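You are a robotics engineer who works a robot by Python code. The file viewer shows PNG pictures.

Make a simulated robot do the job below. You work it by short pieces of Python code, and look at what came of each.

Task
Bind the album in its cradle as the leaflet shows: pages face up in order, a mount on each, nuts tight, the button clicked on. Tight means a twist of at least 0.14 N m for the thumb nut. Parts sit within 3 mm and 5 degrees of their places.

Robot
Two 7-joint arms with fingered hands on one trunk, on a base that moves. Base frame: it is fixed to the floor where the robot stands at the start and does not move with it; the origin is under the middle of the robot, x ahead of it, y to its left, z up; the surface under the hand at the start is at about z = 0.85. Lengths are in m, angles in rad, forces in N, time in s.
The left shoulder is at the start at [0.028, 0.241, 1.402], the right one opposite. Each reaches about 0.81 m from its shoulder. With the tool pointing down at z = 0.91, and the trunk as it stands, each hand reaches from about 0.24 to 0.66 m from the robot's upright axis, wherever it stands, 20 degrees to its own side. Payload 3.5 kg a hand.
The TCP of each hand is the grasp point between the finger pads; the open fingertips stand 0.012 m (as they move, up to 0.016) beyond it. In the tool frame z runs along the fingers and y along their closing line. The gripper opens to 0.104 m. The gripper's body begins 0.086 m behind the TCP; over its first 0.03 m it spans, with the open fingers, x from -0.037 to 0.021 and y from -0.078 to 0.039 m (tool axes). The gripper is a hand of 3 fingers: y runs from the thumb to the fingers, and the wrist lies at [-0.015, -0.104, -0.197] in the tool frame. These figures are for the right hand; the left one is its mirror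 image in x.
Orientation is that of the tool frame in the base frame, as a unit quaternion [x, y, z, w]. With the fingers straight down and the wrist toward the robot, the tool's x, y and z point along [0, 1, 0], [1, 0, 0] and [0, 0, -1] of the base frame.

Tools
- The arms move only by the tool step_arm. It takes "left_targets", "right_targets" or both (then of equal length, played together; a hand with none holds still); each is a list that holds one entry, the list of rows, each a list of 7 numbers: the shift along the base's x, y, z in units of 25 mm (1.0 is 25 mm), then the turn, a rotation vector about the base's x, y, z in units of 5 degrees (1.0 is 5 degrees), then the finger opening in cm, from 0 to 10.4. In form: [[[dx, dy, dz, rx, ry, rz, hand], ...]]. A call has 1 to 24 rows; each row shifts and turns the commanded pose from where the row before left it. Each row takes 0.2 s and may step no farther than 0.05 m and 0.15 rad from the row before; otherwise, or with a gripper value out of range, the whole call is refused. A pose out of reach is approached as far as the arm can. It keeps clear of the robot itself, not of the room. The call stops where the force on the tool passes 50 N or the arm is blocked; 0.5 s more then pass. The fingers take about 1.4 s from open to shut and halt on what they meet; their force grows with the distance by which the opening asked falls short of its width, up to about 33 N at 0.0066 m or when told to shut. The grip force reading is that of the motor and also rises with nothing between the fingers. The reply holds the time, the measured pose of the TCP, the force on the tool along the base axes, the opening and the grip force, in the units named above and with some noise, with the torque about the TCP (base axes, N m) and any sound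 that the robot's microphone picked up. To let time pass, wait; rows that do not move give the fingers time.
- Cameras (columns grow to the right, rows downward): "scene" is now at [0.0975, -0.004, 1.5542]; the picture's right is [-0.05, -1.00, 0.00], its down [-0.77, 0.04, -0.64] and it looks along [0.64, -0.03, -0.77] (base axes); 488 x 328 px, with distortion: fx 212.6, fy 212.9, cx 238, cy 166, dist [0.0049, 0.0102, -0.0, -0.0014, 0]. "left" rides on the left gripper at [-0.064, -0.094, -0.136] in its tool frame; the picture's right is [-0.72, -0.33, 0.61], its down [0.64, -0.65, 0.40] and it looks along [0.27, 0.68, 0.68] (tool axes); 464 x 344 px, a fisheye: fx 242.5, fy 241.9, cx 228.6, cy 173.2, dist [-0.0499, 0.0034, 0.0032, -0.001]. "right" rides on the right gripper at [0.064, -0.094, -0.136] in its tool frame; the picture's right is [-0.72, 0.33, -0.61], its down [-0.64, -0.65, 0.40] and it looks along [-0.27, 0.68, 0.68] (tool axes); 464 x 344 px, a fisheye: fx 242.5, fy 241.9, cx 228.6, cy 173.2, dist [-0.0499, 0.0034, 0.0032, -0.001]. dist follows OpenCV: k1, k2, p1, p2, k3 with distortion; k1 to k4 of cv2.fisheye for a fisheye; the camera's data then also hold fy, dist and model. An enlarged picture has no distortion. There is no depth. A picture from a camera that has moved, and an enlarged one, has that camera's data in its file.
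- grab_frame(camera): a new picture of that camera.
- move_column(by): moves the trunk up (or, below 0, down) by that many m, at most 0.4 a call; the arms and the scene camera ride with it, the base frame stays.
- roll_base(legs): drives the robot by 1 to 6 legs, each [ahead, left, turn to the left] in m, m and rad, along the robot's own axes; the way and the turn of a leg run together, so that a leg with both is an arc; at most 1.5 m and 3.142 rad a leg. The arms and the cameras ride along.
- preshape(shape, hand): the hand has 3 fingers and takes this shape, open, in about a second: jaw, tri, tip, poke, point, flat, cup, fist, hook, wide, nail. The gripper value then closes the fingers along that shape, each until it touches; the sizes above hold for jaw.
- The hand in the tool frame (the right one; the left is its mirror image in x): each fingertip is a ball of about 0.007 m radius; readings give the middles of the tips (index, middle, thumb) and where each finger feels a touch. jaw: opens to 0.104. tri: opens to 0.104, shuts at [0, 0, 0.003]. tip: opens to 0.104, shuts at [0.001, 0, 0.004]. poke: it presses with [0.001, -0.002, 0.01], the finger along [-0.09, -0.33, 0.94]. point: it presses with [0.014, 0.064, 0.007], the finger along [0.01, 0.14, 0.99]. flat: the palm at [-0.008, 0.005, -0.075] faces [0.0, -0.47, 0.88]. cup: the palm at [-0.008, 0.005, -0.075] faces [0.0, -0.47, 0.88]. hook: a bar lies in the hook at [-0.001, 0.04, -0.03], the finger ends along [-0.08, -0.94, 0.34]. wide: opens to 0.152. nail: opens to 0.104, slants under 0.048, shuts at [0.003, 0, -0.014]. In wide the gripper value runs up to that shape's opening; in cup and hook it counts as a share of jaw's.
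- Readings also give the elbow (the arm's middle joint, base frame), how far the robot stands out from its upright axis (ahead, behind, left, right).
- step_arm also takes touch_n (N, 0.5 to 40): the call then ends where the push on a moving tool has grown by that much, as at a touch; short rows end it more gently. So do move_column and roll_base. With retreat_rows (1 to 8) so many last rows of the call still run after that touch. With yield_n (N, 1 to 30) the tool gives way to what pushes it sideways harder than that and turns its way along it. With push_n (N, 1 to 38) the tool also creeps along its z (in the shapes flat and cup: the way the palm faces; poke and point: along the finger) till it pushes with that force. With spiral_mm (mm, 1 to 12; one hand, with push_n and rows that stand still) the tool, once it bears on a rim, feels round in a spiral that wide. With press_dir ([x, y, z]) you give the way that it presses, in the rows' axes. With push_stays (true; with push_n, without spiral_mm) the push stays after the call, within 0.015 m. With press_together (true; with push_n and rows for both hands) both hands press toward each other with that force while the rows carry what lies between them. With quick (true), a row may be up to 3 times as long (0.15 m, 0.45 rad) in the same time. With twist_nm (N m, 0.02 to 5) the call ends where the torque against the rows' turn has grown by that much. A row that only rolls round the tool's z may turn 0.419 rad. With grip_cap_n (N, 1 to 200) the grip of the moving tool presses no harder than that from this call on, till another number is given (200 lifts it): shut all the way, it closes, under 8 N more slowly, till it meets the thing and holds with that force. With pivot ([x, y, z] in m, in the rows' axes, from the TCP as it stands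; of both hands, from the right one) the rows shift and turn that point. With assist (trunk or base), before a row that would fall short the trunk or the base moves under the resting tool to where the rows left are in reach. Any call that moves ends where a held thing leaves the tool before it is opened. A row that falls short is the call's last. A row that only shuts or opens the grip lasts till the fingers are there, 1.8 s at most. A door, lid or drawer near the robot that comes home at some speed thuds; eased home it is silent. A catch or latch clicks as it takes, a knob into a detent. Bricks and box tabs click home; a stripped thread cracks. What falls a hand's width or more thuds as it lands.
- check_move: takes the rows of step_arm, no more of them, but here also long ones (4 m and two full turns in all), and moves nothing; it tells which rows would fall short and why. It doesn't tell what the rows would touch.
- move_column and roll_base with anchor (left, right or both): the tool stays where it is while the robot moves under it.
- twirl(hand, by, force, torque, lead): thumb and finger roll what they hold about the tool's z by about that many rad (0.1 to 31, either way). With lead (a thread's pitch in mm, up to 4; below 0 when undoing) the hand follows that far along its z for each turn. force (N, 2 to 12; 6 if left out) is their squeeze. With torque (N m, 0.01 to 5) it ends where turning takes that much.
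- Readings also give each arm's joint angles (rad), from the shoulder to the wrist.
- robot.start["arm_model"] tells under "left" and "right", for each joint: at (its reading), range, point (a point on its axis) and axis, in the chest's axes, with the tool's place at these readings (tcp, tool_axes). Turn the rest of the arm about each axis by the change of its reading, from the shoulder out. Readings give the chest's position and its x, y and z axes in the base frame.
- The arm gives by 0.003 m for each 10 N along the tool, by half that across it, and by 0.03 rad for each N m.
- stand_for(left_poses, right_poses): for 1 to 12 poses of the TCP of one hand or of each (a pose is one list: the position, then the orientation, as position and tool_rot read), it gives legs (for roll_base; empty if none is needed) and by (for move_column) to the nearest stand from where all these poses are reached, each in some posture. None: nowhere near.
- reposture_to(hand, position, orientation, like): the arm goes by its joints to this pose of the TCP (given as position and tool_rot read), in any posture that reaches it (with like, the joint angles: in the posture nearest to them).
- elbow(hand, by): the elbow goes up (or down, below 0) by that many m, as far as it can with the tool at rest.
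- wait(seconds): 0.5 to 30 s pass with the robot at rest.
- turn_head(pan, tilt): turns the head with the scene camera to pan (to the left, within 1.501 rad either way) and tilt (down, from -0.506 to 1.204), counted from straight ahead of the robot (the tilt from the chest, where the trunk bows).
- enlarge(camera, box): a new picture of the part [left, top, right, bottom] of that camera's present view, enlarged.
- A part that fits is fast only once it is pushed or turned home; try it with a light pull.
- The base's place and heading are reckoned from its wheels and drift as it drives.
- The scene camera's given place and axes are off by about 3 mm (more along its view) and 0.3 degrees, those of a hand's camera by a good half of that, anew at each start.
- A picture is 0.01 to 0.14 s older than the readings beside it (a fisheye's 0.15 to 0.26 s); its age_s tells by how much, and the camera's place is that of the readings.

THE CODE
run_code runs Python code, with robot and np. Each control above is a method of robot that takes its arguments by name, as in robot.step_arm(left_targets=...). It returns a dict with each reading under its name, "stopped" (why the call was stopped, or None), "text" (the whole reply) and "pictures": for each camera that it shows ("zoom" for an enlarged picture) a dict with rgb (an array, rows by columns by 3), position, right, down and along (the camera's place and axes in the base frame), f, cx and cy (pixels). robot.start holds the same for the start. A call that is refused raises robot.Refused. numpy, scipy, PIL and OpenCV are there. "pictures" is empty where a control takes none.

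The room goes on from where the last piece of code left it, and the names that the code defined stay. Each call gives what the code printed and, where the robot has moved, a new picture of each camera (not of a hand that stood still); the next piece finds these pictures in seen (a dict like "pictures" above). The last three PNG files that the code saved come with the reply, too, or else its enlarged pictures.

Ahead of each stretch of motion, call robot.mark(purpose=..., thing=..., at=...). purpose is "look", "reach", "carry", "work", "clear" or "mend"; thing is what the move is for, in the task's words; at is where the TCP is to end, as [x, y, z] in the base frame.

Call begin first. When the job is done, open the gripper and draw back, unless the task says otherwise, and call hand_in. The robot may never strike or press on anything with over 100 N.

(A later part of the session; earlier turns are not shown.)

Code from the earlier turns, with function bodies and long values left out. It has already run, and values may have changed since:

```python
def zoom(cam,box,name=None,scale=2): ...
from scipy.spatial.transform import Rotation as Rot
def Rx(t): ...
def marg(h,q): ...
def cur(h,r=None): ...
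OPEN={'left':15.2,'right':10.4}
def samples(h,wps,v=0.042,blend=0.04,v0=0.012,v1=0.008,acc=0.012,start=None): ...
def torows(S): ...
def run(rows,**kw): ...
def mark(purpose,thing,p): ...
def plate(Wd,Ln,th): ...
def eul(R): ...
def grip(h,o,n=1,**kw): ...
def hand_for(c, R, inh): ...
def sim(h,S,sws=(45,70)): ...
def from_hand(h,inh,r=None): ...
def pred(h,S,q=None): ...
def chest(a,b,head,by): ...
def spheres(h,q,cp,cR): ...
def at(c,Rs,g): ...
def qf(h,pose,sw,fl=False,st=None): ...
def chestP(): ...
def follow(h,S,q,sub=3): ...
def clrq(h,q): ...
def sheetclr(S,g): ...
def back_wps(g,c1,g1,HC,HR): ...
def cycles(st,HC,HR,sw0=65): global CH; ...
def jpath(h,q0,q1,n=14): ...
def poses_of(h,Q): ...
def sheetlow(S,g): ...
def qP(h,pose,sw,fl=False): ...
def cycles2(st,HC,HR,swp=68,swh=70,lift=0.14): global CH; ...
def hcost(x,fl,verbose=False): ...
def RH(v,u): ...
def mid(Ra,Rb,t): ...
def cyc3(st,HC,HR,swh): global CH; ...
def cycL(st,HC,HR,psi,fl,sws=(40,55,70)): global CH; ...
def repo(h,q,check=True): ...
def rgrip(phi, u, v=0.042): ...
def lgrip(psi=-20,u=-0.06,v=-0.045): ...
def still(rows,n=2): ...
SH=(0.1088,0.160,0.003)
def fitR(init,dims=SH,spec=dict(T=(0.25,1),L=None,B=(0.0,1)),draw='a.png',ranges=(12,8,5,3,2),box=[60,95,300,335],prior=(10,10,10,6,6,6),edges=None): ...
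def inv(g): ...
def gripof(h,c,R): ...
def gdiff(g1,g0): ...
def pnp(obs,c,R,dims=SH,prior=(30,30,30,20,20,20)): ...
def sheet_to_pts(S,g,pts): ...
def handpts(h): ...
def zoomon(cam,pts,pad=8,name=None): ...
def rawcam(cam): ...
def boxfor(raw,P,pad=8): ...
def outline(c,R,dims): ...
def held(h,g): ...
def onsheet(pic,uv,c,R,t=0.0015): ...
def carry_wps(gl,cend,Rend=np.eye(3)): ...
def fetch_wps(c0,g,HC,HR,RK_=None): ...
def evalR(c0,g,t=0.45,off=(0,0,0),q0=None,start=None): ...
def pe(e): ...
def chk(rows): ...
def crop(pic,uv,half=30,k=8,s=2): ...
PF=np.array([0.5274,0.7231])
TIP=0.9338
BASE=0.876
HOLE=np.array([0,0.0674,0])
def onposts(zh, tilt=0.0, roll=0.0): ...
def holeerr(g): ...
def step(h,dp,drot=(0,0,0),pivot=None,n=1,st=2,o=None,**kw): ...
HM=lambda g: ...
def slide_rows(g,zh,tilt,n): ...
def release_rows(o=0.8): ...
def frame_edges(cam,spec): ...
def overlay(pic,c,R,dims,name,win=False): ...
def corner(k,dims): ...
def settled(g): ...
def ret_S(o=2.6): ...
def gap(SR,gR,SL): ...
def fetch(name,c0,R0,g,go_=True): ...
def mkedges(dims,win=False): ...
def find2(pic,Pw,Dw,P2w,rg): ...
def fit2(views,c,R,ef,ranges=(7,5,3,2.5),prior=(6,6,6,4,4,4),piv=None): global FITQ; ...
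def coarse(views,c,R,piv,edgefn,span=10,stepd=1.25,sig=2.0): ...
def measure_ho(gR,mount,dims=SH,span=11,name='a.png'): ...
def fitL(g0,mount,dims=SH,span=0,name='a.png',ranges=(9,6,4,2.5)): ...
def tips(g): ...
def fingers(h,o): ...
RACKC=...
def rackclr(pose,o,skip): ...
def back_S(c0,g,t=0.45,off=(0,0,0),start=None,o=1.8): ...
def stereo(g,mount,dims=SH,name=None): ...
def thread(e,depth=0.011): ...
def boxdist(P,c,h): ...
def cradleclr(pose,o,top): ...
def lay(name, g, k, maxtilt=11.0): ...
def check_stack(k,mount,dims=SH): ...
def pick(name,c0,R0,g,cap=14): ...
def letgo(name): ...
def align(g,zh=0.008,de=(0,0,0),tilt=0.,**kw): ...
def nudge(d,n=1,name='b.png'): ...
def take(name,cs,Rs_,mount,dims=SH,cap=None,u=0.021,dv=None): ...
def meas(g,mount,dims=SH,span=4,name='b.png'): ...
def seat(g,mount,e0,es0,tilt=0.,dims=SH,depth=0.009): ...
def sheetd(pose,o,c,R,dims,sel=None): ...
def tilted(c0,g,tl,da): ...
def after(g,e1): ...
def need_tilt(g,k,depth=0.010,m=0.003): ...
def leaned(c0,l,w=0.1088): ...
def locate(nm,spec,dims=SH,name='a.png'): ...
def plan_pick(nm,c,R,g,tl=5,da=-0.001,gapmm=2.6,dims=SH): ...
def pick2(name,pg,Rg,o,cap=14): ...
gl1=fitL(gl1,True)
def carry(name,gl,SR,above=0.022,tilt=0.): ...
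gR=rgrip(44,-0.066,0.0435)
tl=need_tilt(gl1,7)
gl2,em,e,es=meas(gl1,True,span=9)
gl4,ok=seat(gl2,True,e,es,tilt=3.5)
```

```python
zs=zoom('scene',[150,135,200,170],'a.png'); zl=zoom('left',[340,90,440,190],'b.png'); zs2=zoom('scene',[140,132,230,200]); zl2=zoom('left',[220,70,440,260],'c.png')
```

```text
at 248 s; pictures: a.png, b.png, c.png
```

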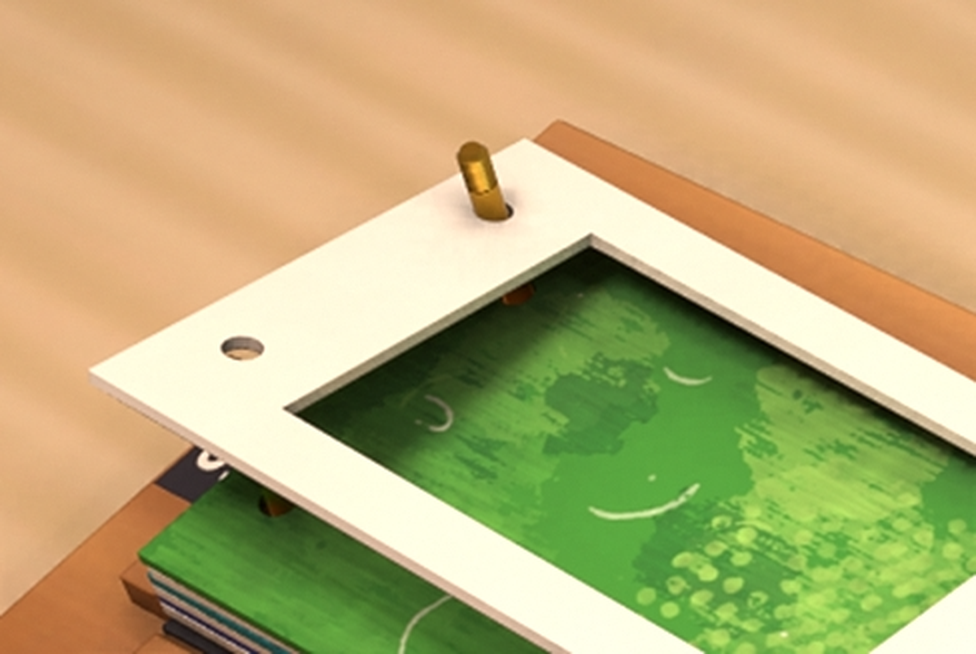

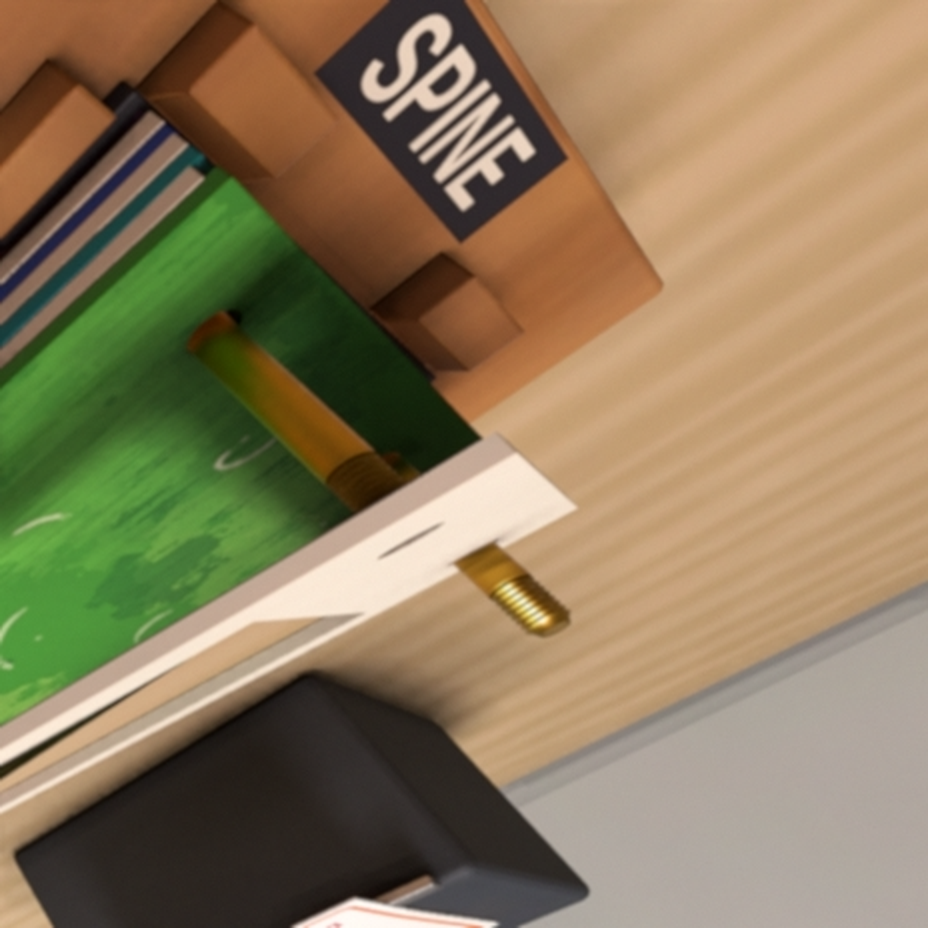

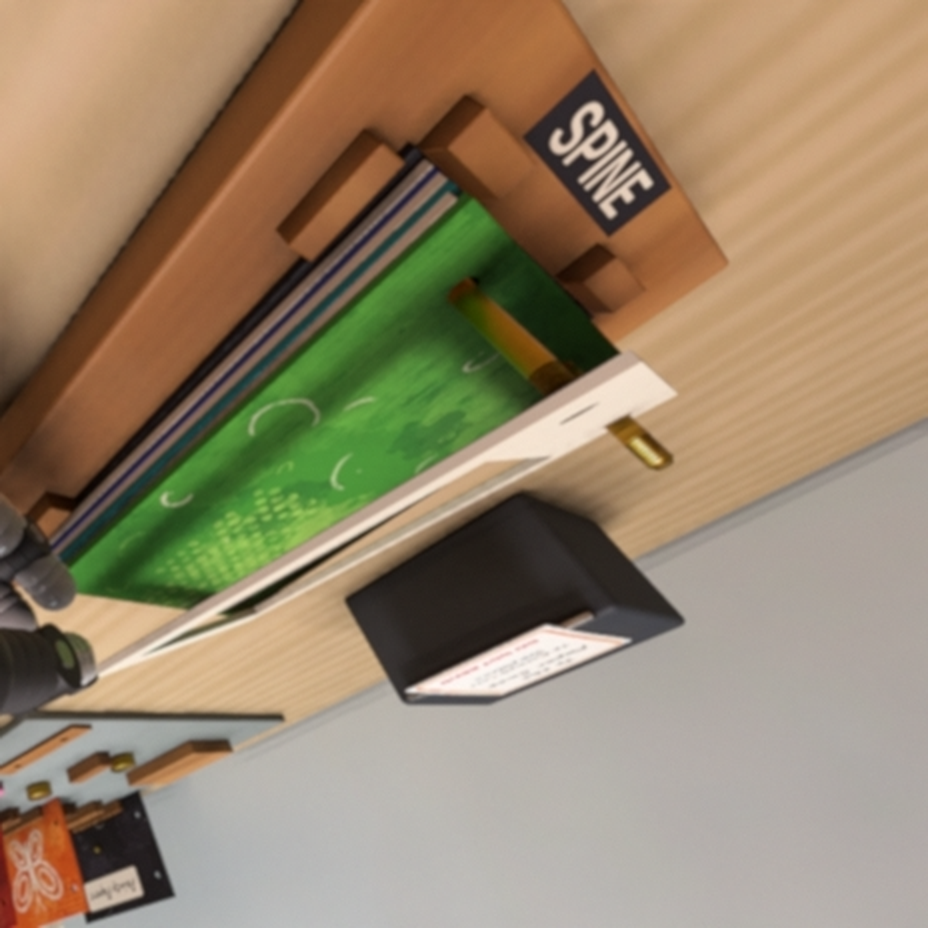

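```python
cE,RE=onposts(0.927,-7,16)
cM,RM=pnp([(zs2,{'TL':(412,100),'BL':(186,219),'BR':(556,438),'TR':(752,286),'HB':(264,208)}),(zl2,{'BL':(640,361),'TL':(676,393),'HB':(580,413)})],cE,RE)
print(cM,eul(RM))
cM,RM=fit2([(zs2,dict(T=None,L=None,R=None,B=None,l=None,t=None)),(zl2,dict(B=(-0.5,1),L=None))],cM,RM,mkedges(SH),ranges=(4,3,2),prior=(3,3,3,2,2,2))
overlay(zs2,cM,RM,SH,'a.png',True); overlay(zl2,cM,RM,SH,'b.png',True); print(cM,eul(RM)); _=holeerr(gripof('left',cM,RM))
for k in ('TL','TR','BL','BR'): print(k,cM+RM@np.array(corner(k,SH)))
```

```text
pnp res [-0.5  2.9  1.7  2.7  0.8 -0.6  0.2  0.7  1.   2.5  1.7 -0.2  1.2  1.9  0.7  0.2]
[0.4955 0.6541 0.9202] [ 3.48 16.58  0.27]
  fit: n=288 good=0.79 med=0.26 px
[0.4955 0.6541 0.9222] [ 4.46 16.41  0.37]
holes minus tips (mm): near [ 1.7 -2.5  2.6] far [ -0.9  -1.2 -15.4] tilt [ 4.46 16.41  0.37]
TL [0.5485 0.7347 0.9145]
TR [0.5477 0.5752 0.9021]
BL [0.4441 0.7328 0.9451]
BR [0.4434 0.5733 0.9327]
at 248 s; pictures: a.png, b.png
```

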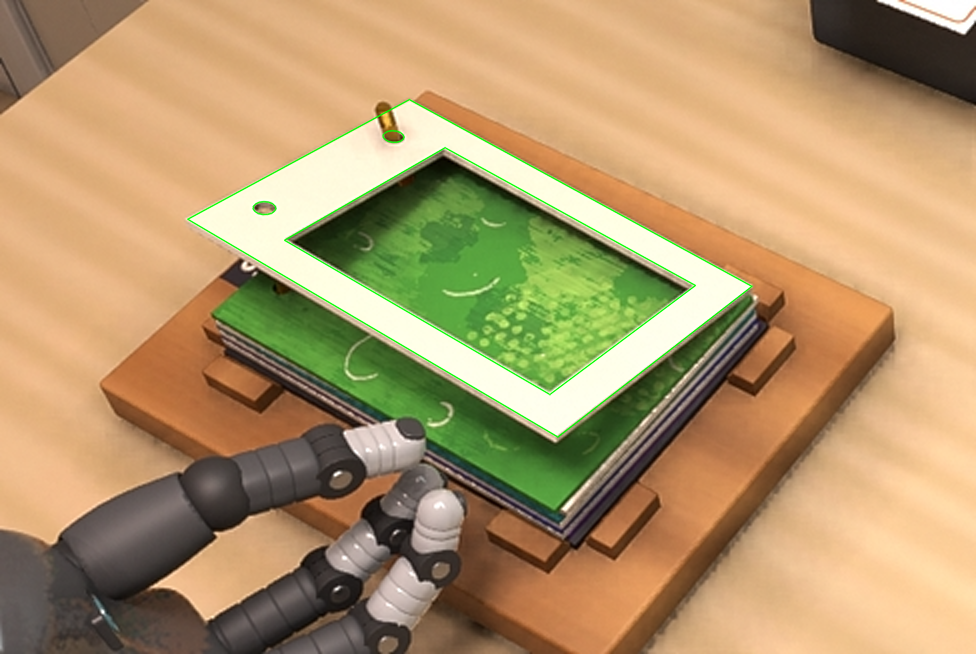

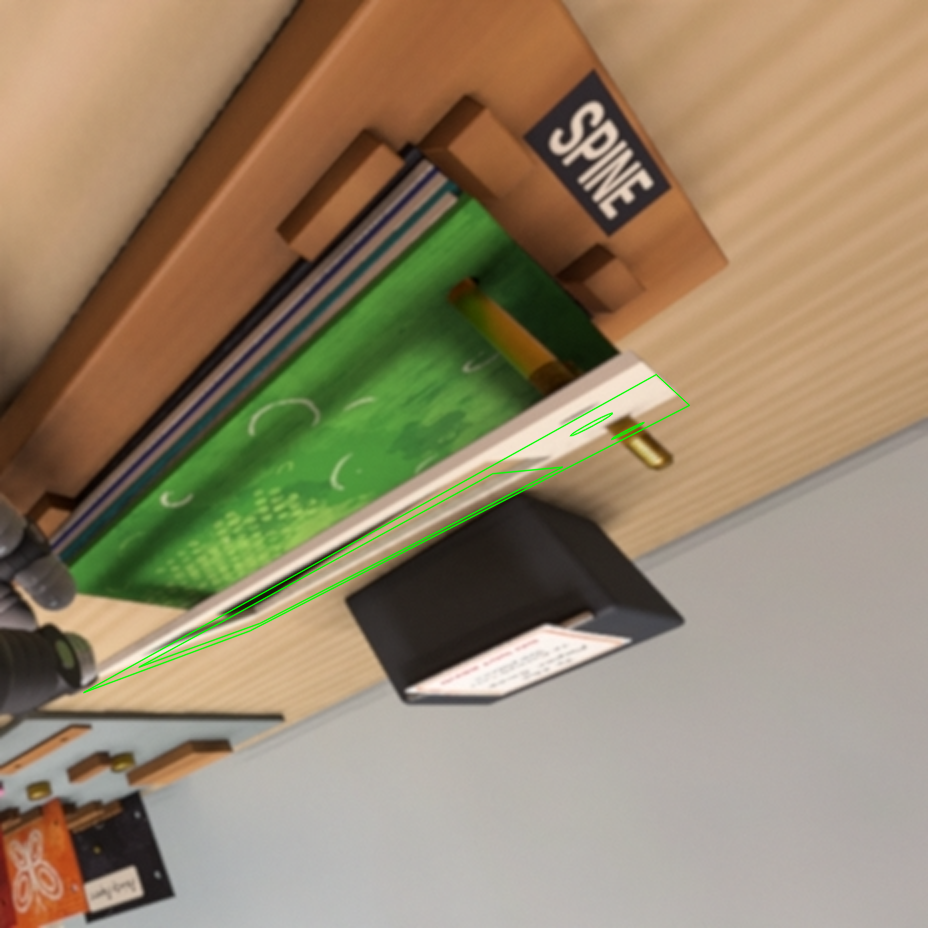

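```python
cM=np.array([0.4955,0.6541,0.9210]); RM=Rot.from_matrix(RM).as_matrix()@Rx(np.radians(-0.5)); print(eul(RM))
gl=lgrip(-20,-0.057,-0.0462); pL,RL=at(cM,RM,gl); print(pL,cradleclr((pL,RL),1.6,0.897))
SL=samples('left',[(pL-RL[:,2]*0.022,RL,1.6),(pL,RL,1.6)],v=0.012,v0=0.008,v1=0.004,acc=0.006,blend=0.01); Q=pred('left',SL)
def sheetdL(pose,o,c,R,dims=SH):
    P,r=fingers('left',o); P=pose[0]+P@pose[1].T; d=np.abs((P-c)@R)-np.array(dims)/2
    return np.linalg.norm(np.clip(d,0,None),axis=1)-r
print([(round(1000*cradleclr((s[0],s[1].as_matrix()),1.6,0.897),1),round(1000*sheetdL((s[0],s[1].as_matrix()),1.6,cM,RM).min(),1)) for s in SL])
```

```text
[ 3.96 16.4   0.44]
[0.4475 0.5977 0.9312] 0.00606298946807649
left rows 14 sw [63, 64, 64, 64, 64, 65, 64, 64, 64, 64, 64, 63, 62, 61] 61 marg 0.81 clr 188 end [ 0.66  0.67 -0.88  1.59 -2.05  0.95 -0.33] err 0.0001
[(np.float64(19.0), np.float64(26.7)), (np.float64(19.4), np.float64(25.4)), (np.float64(20.2), np.float64(23.7)), (np.float64(21.0), np.float64(22.0)), (np.float64(20.8), np.float64(20.3)), (np.float64(20.3), np.float64(18.8)), (np.float64(19.9), np.float64(17.4)), (np.float64(19.7), np.float64(16.2)), (np.float64(19.6), np.float64(15.0)), (np.float64(19.5), np.float64(13.9)), (np.float64(19.7), np.float64(12.2)), (np.float64(19.1), np.float64(10.0)), (np.float64(15.2), np.float64(6.7)), (np.float64(8.2), np.float64(6.5)), (np.float64(6.1), np.float64(6.5))]
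at 248 s; pictures: none, as the robot has not moved
```

```python
SL=samples('left',[(pL-RL[:,2]*0.022,RL,1.6),(pL,RL,1.6)],v=0.022,v0=0.012,v1=0.004,acc=0.008,blend=0.008); print(len(SL))
mark('mend','mount',pL); r=run({'left':[r_[:6]+[1.6] for r_ in torows(SL)]}); print(np.round((cur('left')[0]-pL)@RM*1000,1))
r=grip('left',0.0,grip_cap_n=10)
gl1=fitL(gl,True,span=7,name=None); gl1=fitL(gl1,True); tips(gl1); e=holeerr(gl1); es=stereo(gl1,True,name='b.png')
```

```text
10
t=250.4 stopped: None []
  left p [0.4467 0.5969 0.9308] F [0.5 0.2 0.6] M [ 0.01  0.01 -0.01] open 0.0131 grip 0.1 sw 62 marg 0.81 clr 187
[-0.6 -0.9 -0.6]
t=251.6 stopped: None ['left_touch: [[-0.0071, 0.001, 0.0045], [0.0111, 0.0011, 0.0036], [0.0002, -0.0021, 0.0027]]']
  left p [0.4467 0.5967 0.9306] F [-0.5 -0.6  0.6] M [-0.03  0.04  0.01] open 0.0001 grip 10.1 sw 62 marg 0.81 clr 187
  coarse [2. 1. 2.] score 4.42 (median 2.39)
  fit: n=237 good=0.82 med=0.14 px
  grip at [-51.9 -57.3  -0.6] moved [-2.  -1.7 -0.6] hand turned about (v,u,n) [ 0.02 -1.31 -0.83]
  fit: n=237 good=0.81 med=0.15 px
  grip at [-52.  -57.3  -0.5] moved [-0.1 -0.   0. ] hand turned about (v,u,n) [0.03 0.01 0.  ]
  tips in sheet axes (mm) [[-45.4, -52.3, -6.3], [-52.5, -69.5, -7.4], [-49.5, -58.4, 6.7]]
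holes minus tips (mm): near [ 1.2 -1.5  0.4] far [ -1.9   0.6 -19.1] tilt [ 4.1  17.81  1.23]
  fit: n=210 good=0.75 med=0.27 px
stereo (mm): near [ 2.  -1.3  1. ] far [  0.4   1.4 -19.5]
at 252 s; pictures: scene, left, a.png, b.png
```

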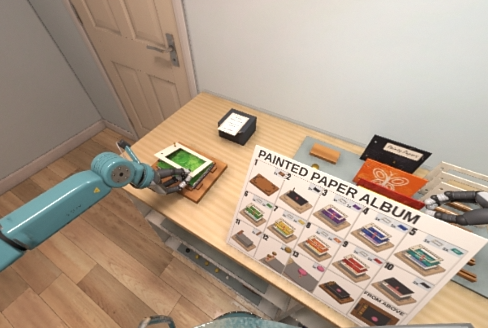

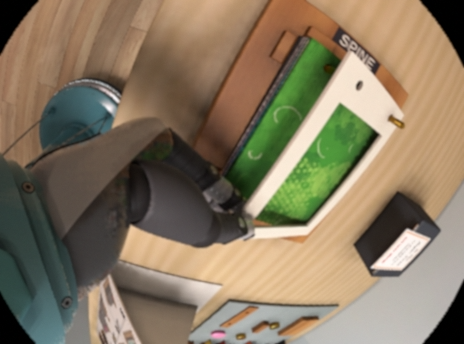

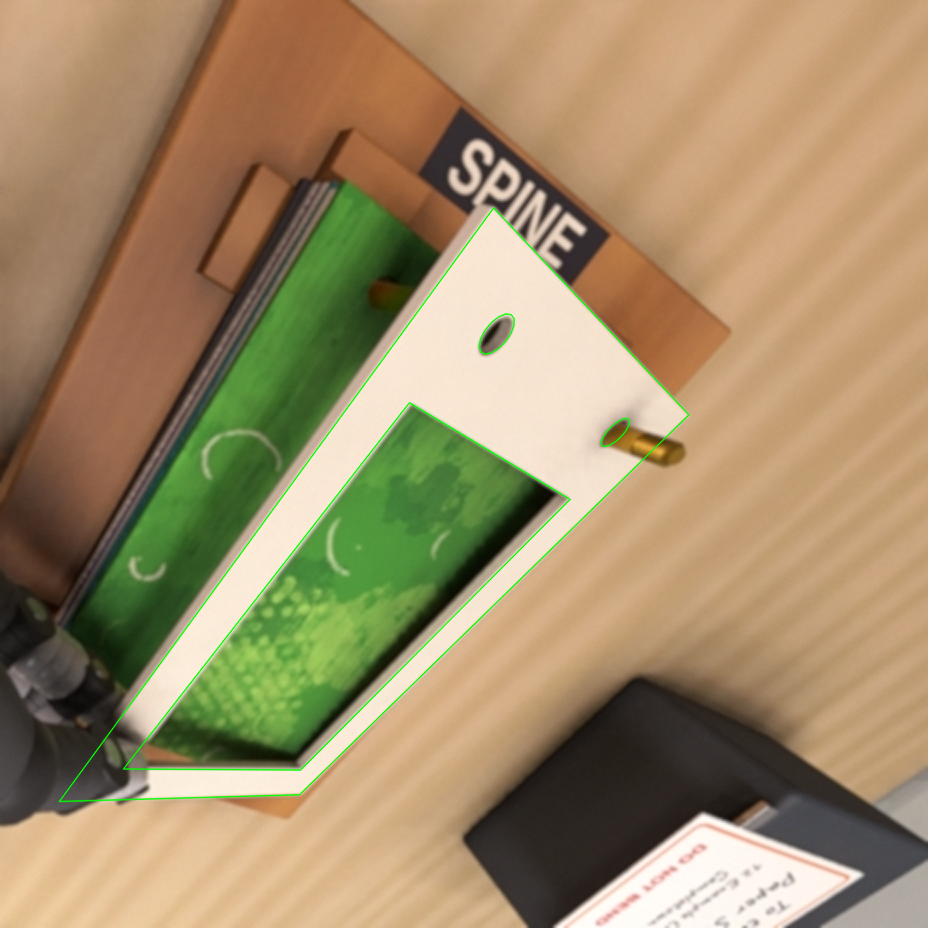

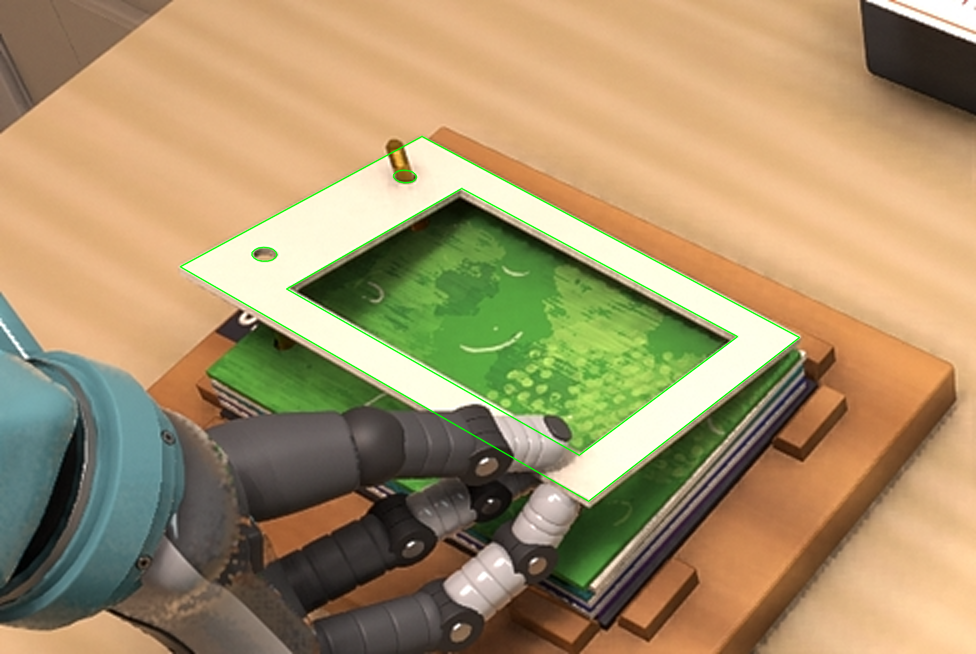

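```python
HF=HOLE+[0.032,0,0]
def farpose(hf,tilt,roll):
    R=onposts(0,tilt,roll)[1]; return np.array(hf)-R@HF,R
def path_far(g,goals,n):
    c,R=held('left',g); h0=c+R@HF; S=[(cur('left')[0],Rot.from_matrix(cur('left')[1]),OPEN['left'])]
    for (h1,tl,rl),m in zip(goals,n):
        R1=farpose(h1,tl,rl)[1]
        for t in np.linspace(0,1,m+1)[1:]:
            Rt=mid(R,R1,t); p,Rh=at(h0+(np.array(h1)-h0)*t-Rt@HF,Rt,g); S.append((p,Rot.from_matrix(Rh),OPEN['left']))
        h0,R=np.array(h1),R1
    return S
xy=PF+np.array([-0.0016,0.0005])
S=path_far(gl1,[(np.r_[xy,TIP-0.0045],1.0,5.0)],[5]); print([round(1000*cradleclr((s[0],s[1].as_matrix()),0,0.897),1) for s in S])
mark('mend','mount',S[-1][0]); r=run({'left':still(torows(S),2)},touch_n=4)
gl2,em,e,es=meas(gl1,True,span=6); zoom('left',[300,30,420,150],'a.png');
```

```text
[np.float64(12.0), np.float64(12.7), np.float64(13.4), np.float64(13.9), np.float64(14.4), np.float64(14.9)]
t=253.1 stopped: None ['left_touch: [[-0.0066, 0.0024, 0.0053], [0.0115, 0.0024, 0.0037], [-0.0006, -0.0008, 0.0048]]']
  left p [0.4424 0.5996 0.9389] F [-0.6  0.3 -0.6] M [-0.01  0.03  0.02] open 0.0001 grip 10.1 sw 62 marg 0.94 clr 192
  coarse [-0.     -2.5714 -0.8571] score 4.89 (median 2.33)
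  fit: n=238 good=0.67 med=0.20 px
  grip at [-53.2 -56.9   0.5] moved [-1.2  0.4  1. ] hand turned about (v,u,n) [-0.04  3.2   0.03]
  fit: n=238 good=0.71 med=0.18 px
  grip at [-53.6 -56.9   0.8] moved [-0.4 -0.   0.3] hand turned about (v,u,n) [0.05 0.13 0.01]
holes minus tips (mm): near [0.4 0.7 1.5] far [ 0.4  0.9 -0.5] tilt [-0.97  1.79  0.1 ]
  fit: n=212 good=0.66 med=0.28 px
stereo (mm): near [-0.1  0.8  2.6] far [ 0.6  1.2 -0.1]
at 253 s; pictures: scene, left, b.png, a.png
```

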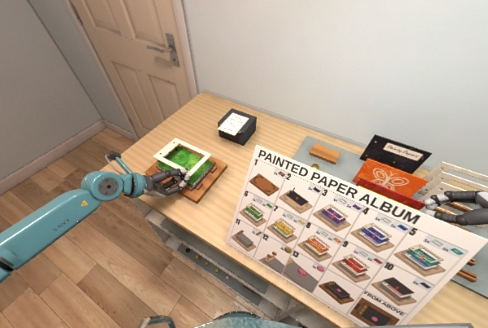

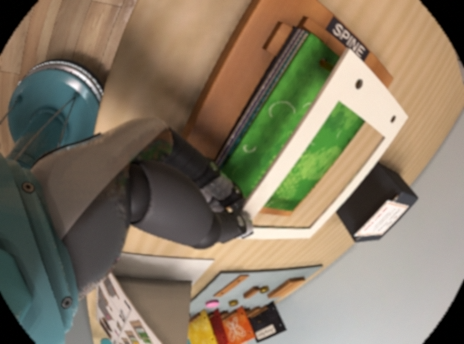

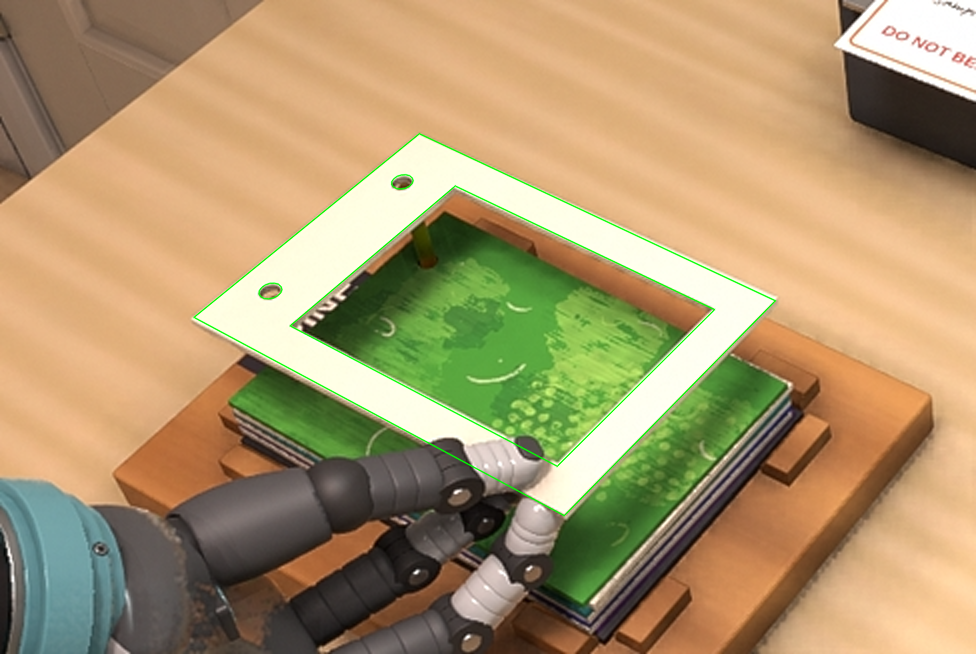

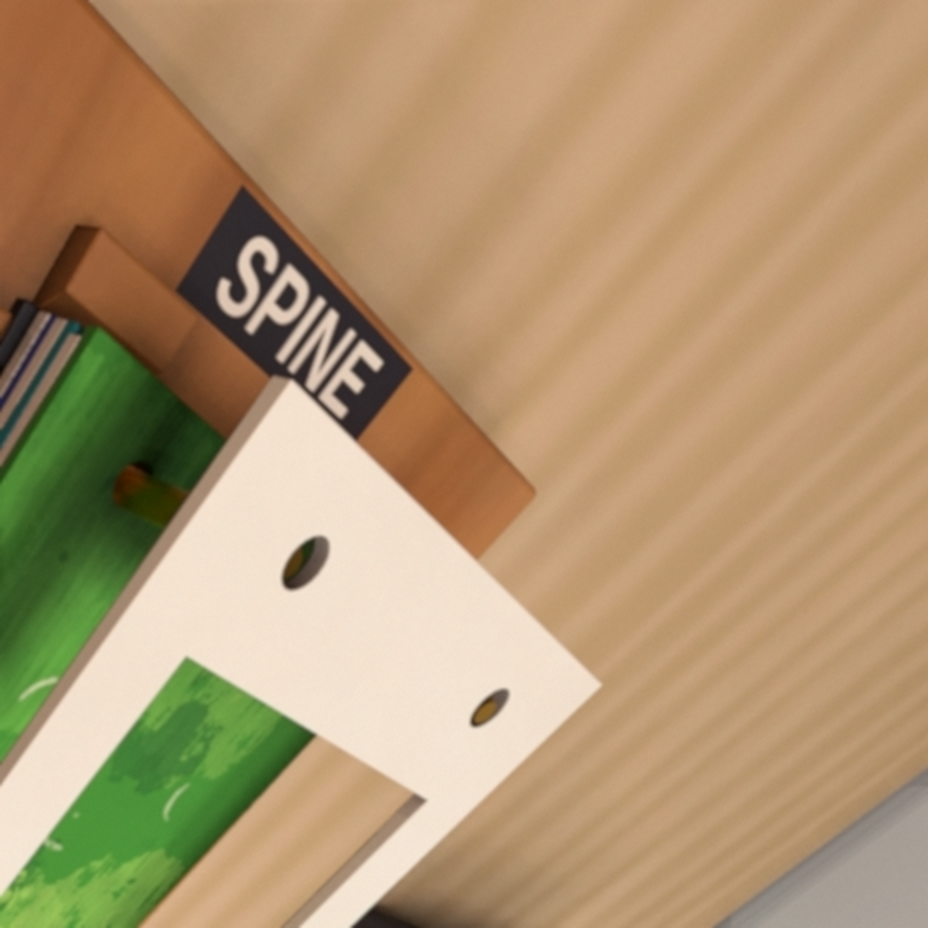

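```python
xy=PF+np.array([-0.0009,0.0003])
S=path_far(gl2,[(np.r_[xy,TIP-0.002],1.2,1.2),(np.r_[xy,TIP-0.011],3.0,0.0)],[1,3]); print([round(1000*cradleclr((s[0],s[1].as_matrix()),0,0.897),1) for s in S])
r=run({'left':still(torows(S),2)},touch_n=4)
gl3=fitL(gl2,True,span=5,name=None); e=holeerr(gl3); tips(gl3); zoom('left',[300,30,420,150],'a.png');
```

```text
[np.float64(15.3), np.float64(14.2), np.float64(12.0), np.float64(9.9), np.float64(8.0)]
t=254.5 stopped: None ['left_touch: [[-0.0059, 0.001, 0.0048], [0.0113, 0.0018, 0.0027], [0.0003, -0.0011, 0.0039]]']
  left p [0.4416 0.5993 0.9311] F [-1.4 -0.9 -0.3] M [ 0.02 -0.    0.02] open 0.0001 grip 9.8 sw 62 marg 0.99 clr 191
  coarse [1.4286 0.7143 1.4286] score 4.74 (median 2.39)
  fit: n=238 good=0.73 med=0.22 px
  grip at [-52.2 -58.7   2. ] moved [ 1.4 -1.7  1.2] hand turned about (v,u,n) [-0.87  0.02 -0.06]
holes minus tips (mm): near [-1.   1.9 -9.3] far [-1.   1.7 -9.1] tilt [-2.14 -0.2  -0.27]
  tips in sheet axes (mm) [[-45.1, -54.8, -4.5], [-53.6, -70.6, -5.3], [-49.3, -59.6, 9.1]]
at 255 s; pictures: scene, left, a.png
```

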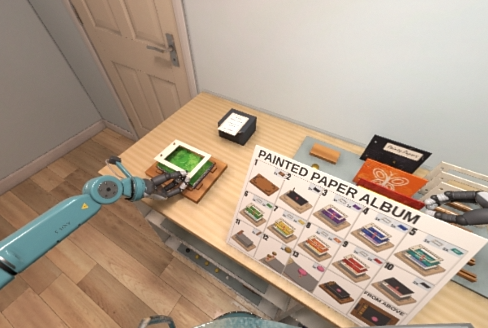

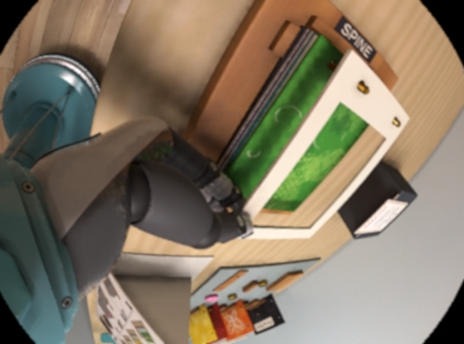

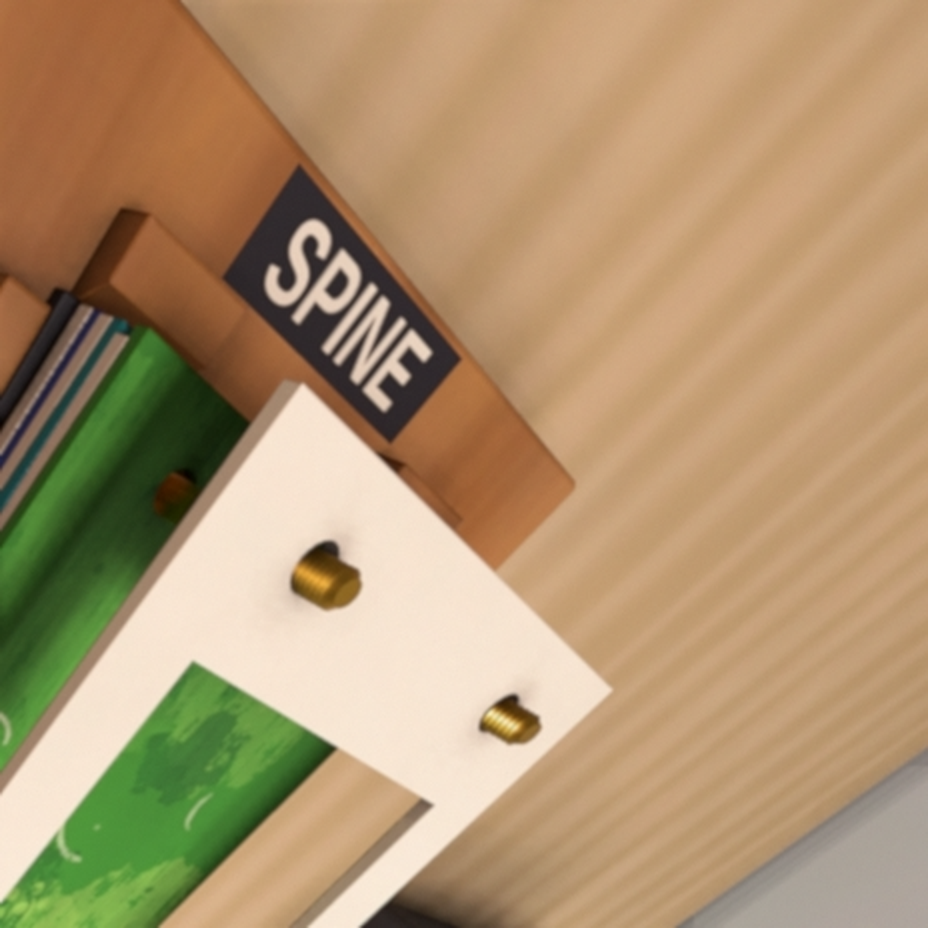

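```python
def slide(g,k,mount,dxy=(0,0),maxtilt=13.,dims=SH,gapz=0.003):
    top=BASE+0.003*k; zf=top+dims[2]/2+gapz
    for zt in np.arange(0.90,0.97,0.0005):
        tilt=min(maxtilt,np.degrees(np.arcsin(max(0,zt-zf)/0.125))); zh=max(zf,zt-0.125*np.sin(np.radians(tilt)))
        if cradleclr(at(*onposts(zh,tilt),g),0.5,top)>0.0015: break
    c,R=held('left',g); h0=c+R@HOLE; h1=np.r_[h0[:2]+np.array(dxy)*1e-3,zh]; R1=onposts(zh,tilt)[1]
    print('  slide: holes to %.4f (stack %.4f) tilt %.1f'%(zh,top,tilt))
    n=int(np.clip(np.ceil(max((h0[2]-zh)/0.006,(tilt+eul(R)[0])/2.5)),2,6)); S=[]
    for t in np.linspace(0,1,n+1):
        Rt=mid(R,R1,t); h=np.r_[h0[:2]+(h1-h0)[:2]*min(1,t*n),h0[2]+(zh-h0[2])*t]; p,Rh=at(h-Rt@HOLE,Rt,g); S.append((p,Rot.from_matrix(Rh),OPEN['left']))
    r=run({'left':still(torows(S),2)},touch_n=4)
    g=fitL(g,mount,dims,span=9,name=None); g=fitL(g,mount,dims); e=holeerr(g); print('  holes over the stack (mm)',np.round(e[:,2]+1000*(TIP-top-dims[2]/2),1))
    return g,e[:,2].max()+1000*(TIP-top-dims[2]/2)
gl4,hh=slide(gl3,7,True,(0,-0.9)); zoom('scene',[140,132,230,200],'b.png');
```

```text
slide: holes to 0.9015 (stack 0.8970) tilt 10.4
t=256.1 stopped: None ['left_touch: [[-0.005, -0.0001, 0.005], [0.0116, 0.0033, 0.0037], [-0.0004, -0.002, 0.003]]']
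  left p [0.4411 0.5999 0.9269] F [-0.6 -2.6 -0.7] M [ 0.03 -0.01 -0.05] open 0.0001 grip 10.1 sw 60 marg 1.06 clr 191
  coarse [ 9.     -1.2857 -1.2857] score 4.74 (median 2.39)
  fit: n=237 good=0.78 med=0.17 px
  grip at [-50.8 -57.    2. ] moved [ 1.5  1.6 -0. ] hand turned about (v,u,n) [-10.09   1.28   0.49]
  fit: n=238 good=0.78 med=0.16 px
  grip at [-50.6 -57.    2. ] moved [0.2 0.  0. ] hand turned about (v,u,n) [-0.06 -0.06 -0.01]
holes minus tips (mm): near [-2.8  1.  -9.2] far [-2.8  0.6 -7.6] tilt [-0.37 -1.45 -0.42]
  holes over the stack (mm) [26.1 27.7]
at 256 s; pictures: scene, left, a.png, b.png
```

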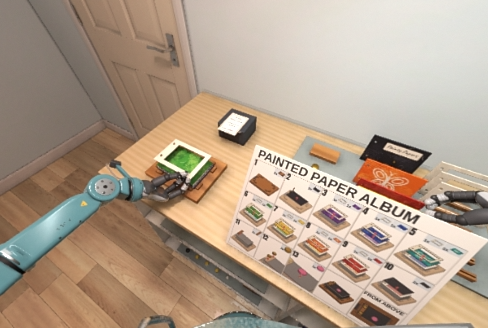

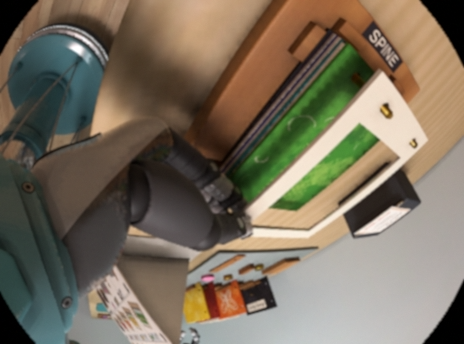

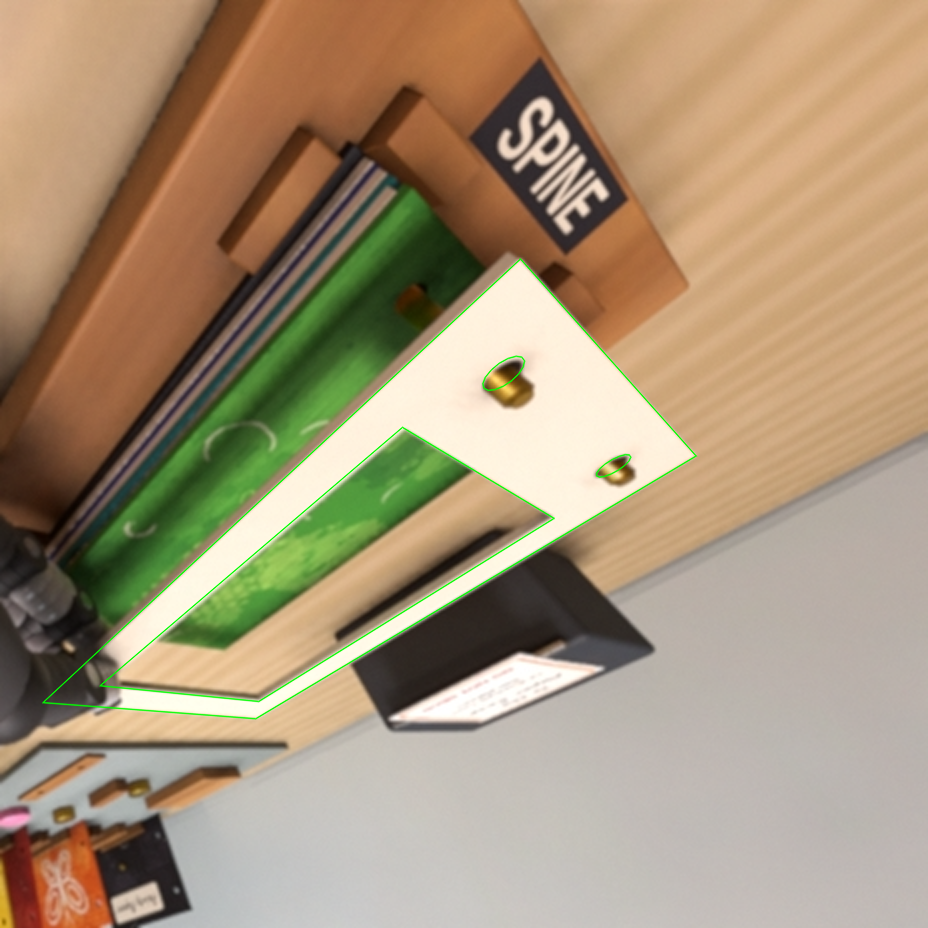

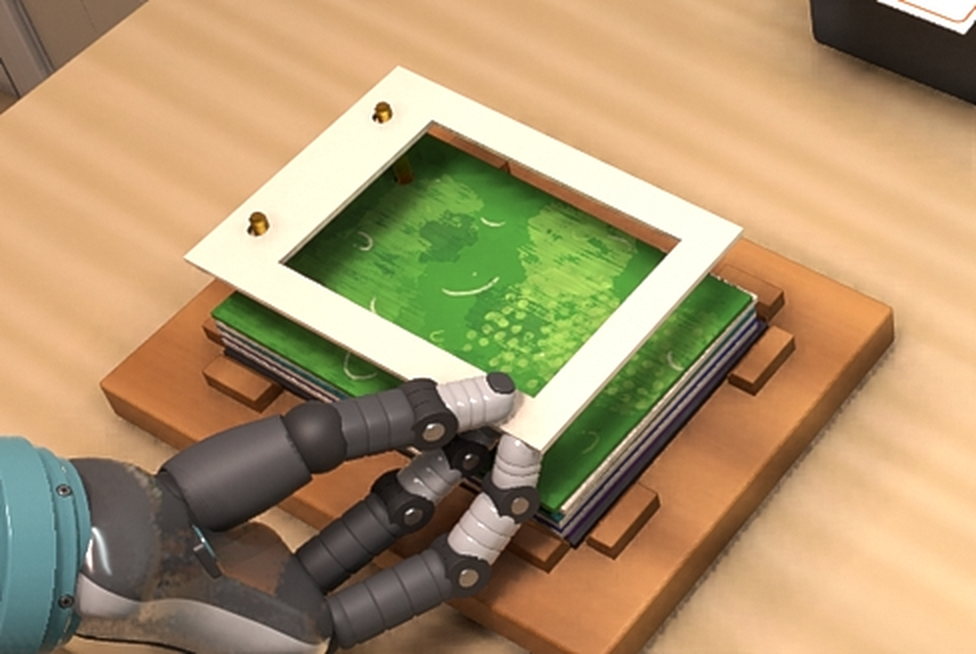

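```python
r=nudge([0.6,-2.0,0],name='b.png'); gl5=fitL(gl4,True,span=10,name=None); gl5=fitL(gl5,True); e=holeerr(gl5)
```

```text
t=256.9 stopped: None ['left_touch: [[-0.0043, 0.0001, 0.0048], [0.0108, 0.0033, 0.0039], [-0.0007, -0.002, 0.0032]]']
  left p [0.4413 0.5997 0.9257] F [-1.1 -0.7 -0.5] M [ 0.04 -0.01 -0.02] open 0.0001 grip 10.0 sw 60 marg 1.06 clr 190
  coarse [1.4286 0.     0.    ] score 4.72 (median 2.46)
  fit: n=238 good=0.76 med=0.19 px
  grip at [-51.8 -57.3   0.5] moved [-1.3 -0.3 -1.5] hand turned about (v,u,n) [-0.23 -0.21 -0.29]
  fit: n=238 good=0.78 med=0.18 px
  grip at [-51.6 -57.3   0.4] moved [ 0.2  0.  -0.1] hand turned about (v,u,n) [-0.02 -0.13 -0.03]
holes minus tips (mm): near [-2.2  1.1 -8.4] far [-2.2  1.1 -7.1] tilt [-0.13 -1.11 -0.1 ]
at 257 s; pictures: scene, b.png, a.png
```

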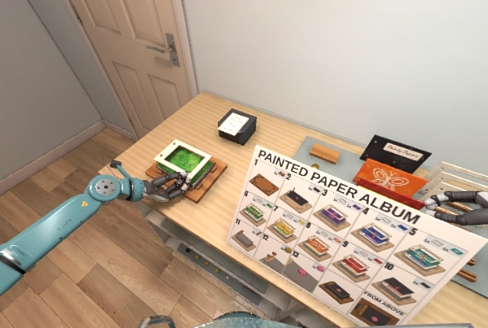

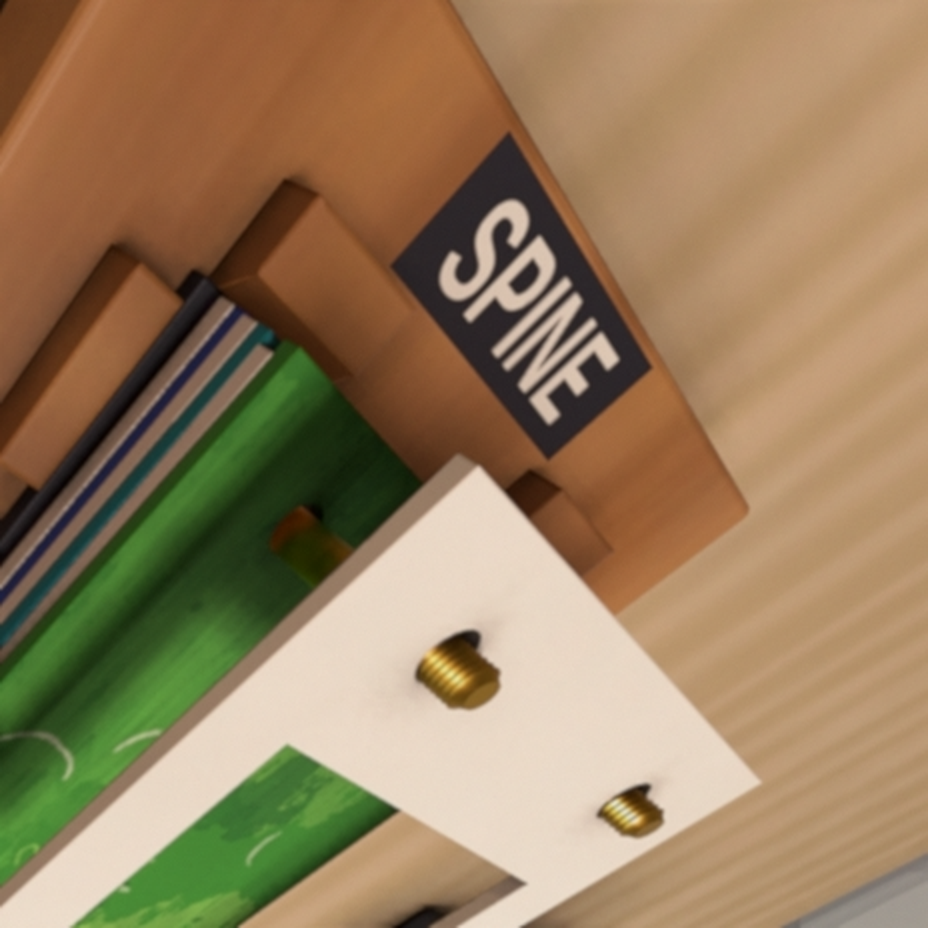

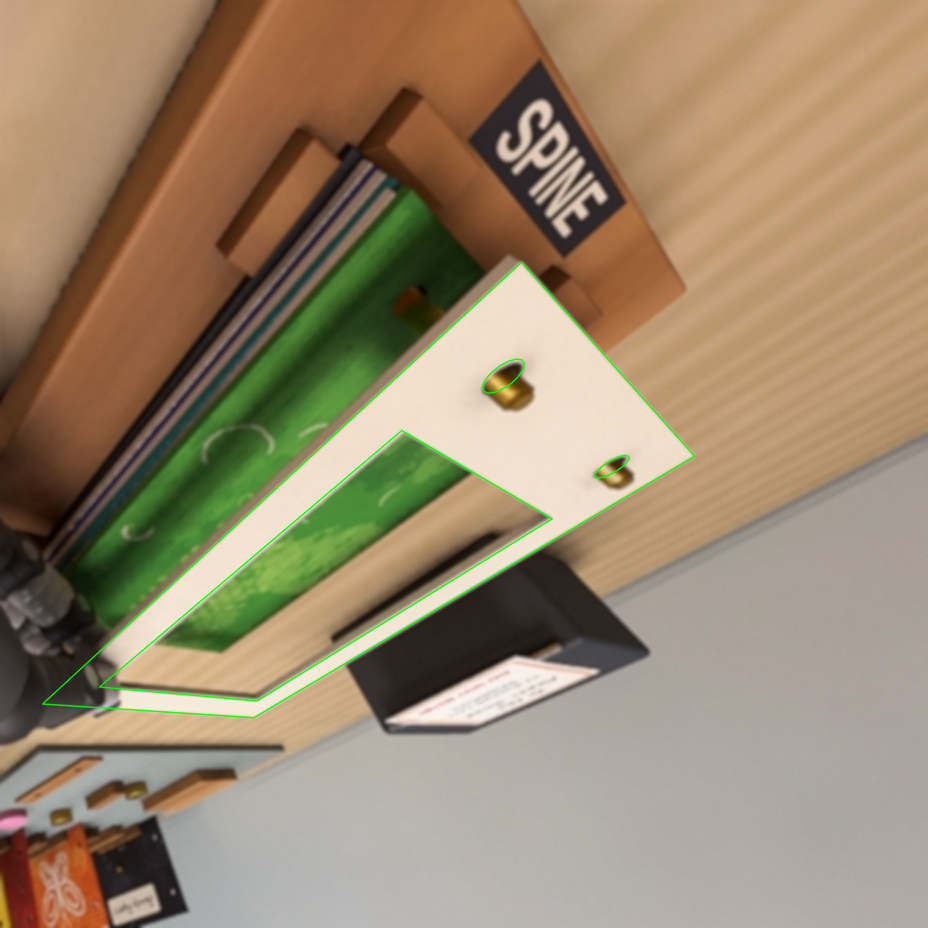

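```python
r=nudge([0.3,-1.6,0],name='b.png'); gl5=fitL(gl5,True,span=10,name=None); gl5=fitL(gl5,True); e=holeerr(gl5)
```

```text
t=257.7 stopped: None ['left_touch: [[-0.0051, 0.0, 0.0049], [0.0105, 0.0035, 0.0036], [-0.0007, -0.0013, 0.0038]]']
  left p [0.4424 0.5975 0.9263] F [ 0.3 -0.3  0.9] M [ 0.04 -0.    0.02] open 0.0001 grip 9.8 sw 59 marg 1.06 clr 189
  coarse [0.     0.     1.4286] score 4.85 (median 2.50)
  fit: n=238 good=0.77 med=0.18 px
  grip at [-51.9 -58.4   0.8] moved [-0.2 -1.1  0.4] hand turned about (v,u,n) [-0.08 -0.14 -0.49]
  fit: n=238 good=0.79 med=0.17 px
  grip at [-52.1 -58.4   1. ] moved [-0.3 -0.   0.2] hand turned about (v,u,n) [0.   0.   0.02]
holes minus tips (mm): near [-1.9  0.3 -8.1] far [-1.9  0.9 -7. ] tilt [ 0.05 -0.97  0.47]
at 258 s; pictures: scene, b.png, a.png
```

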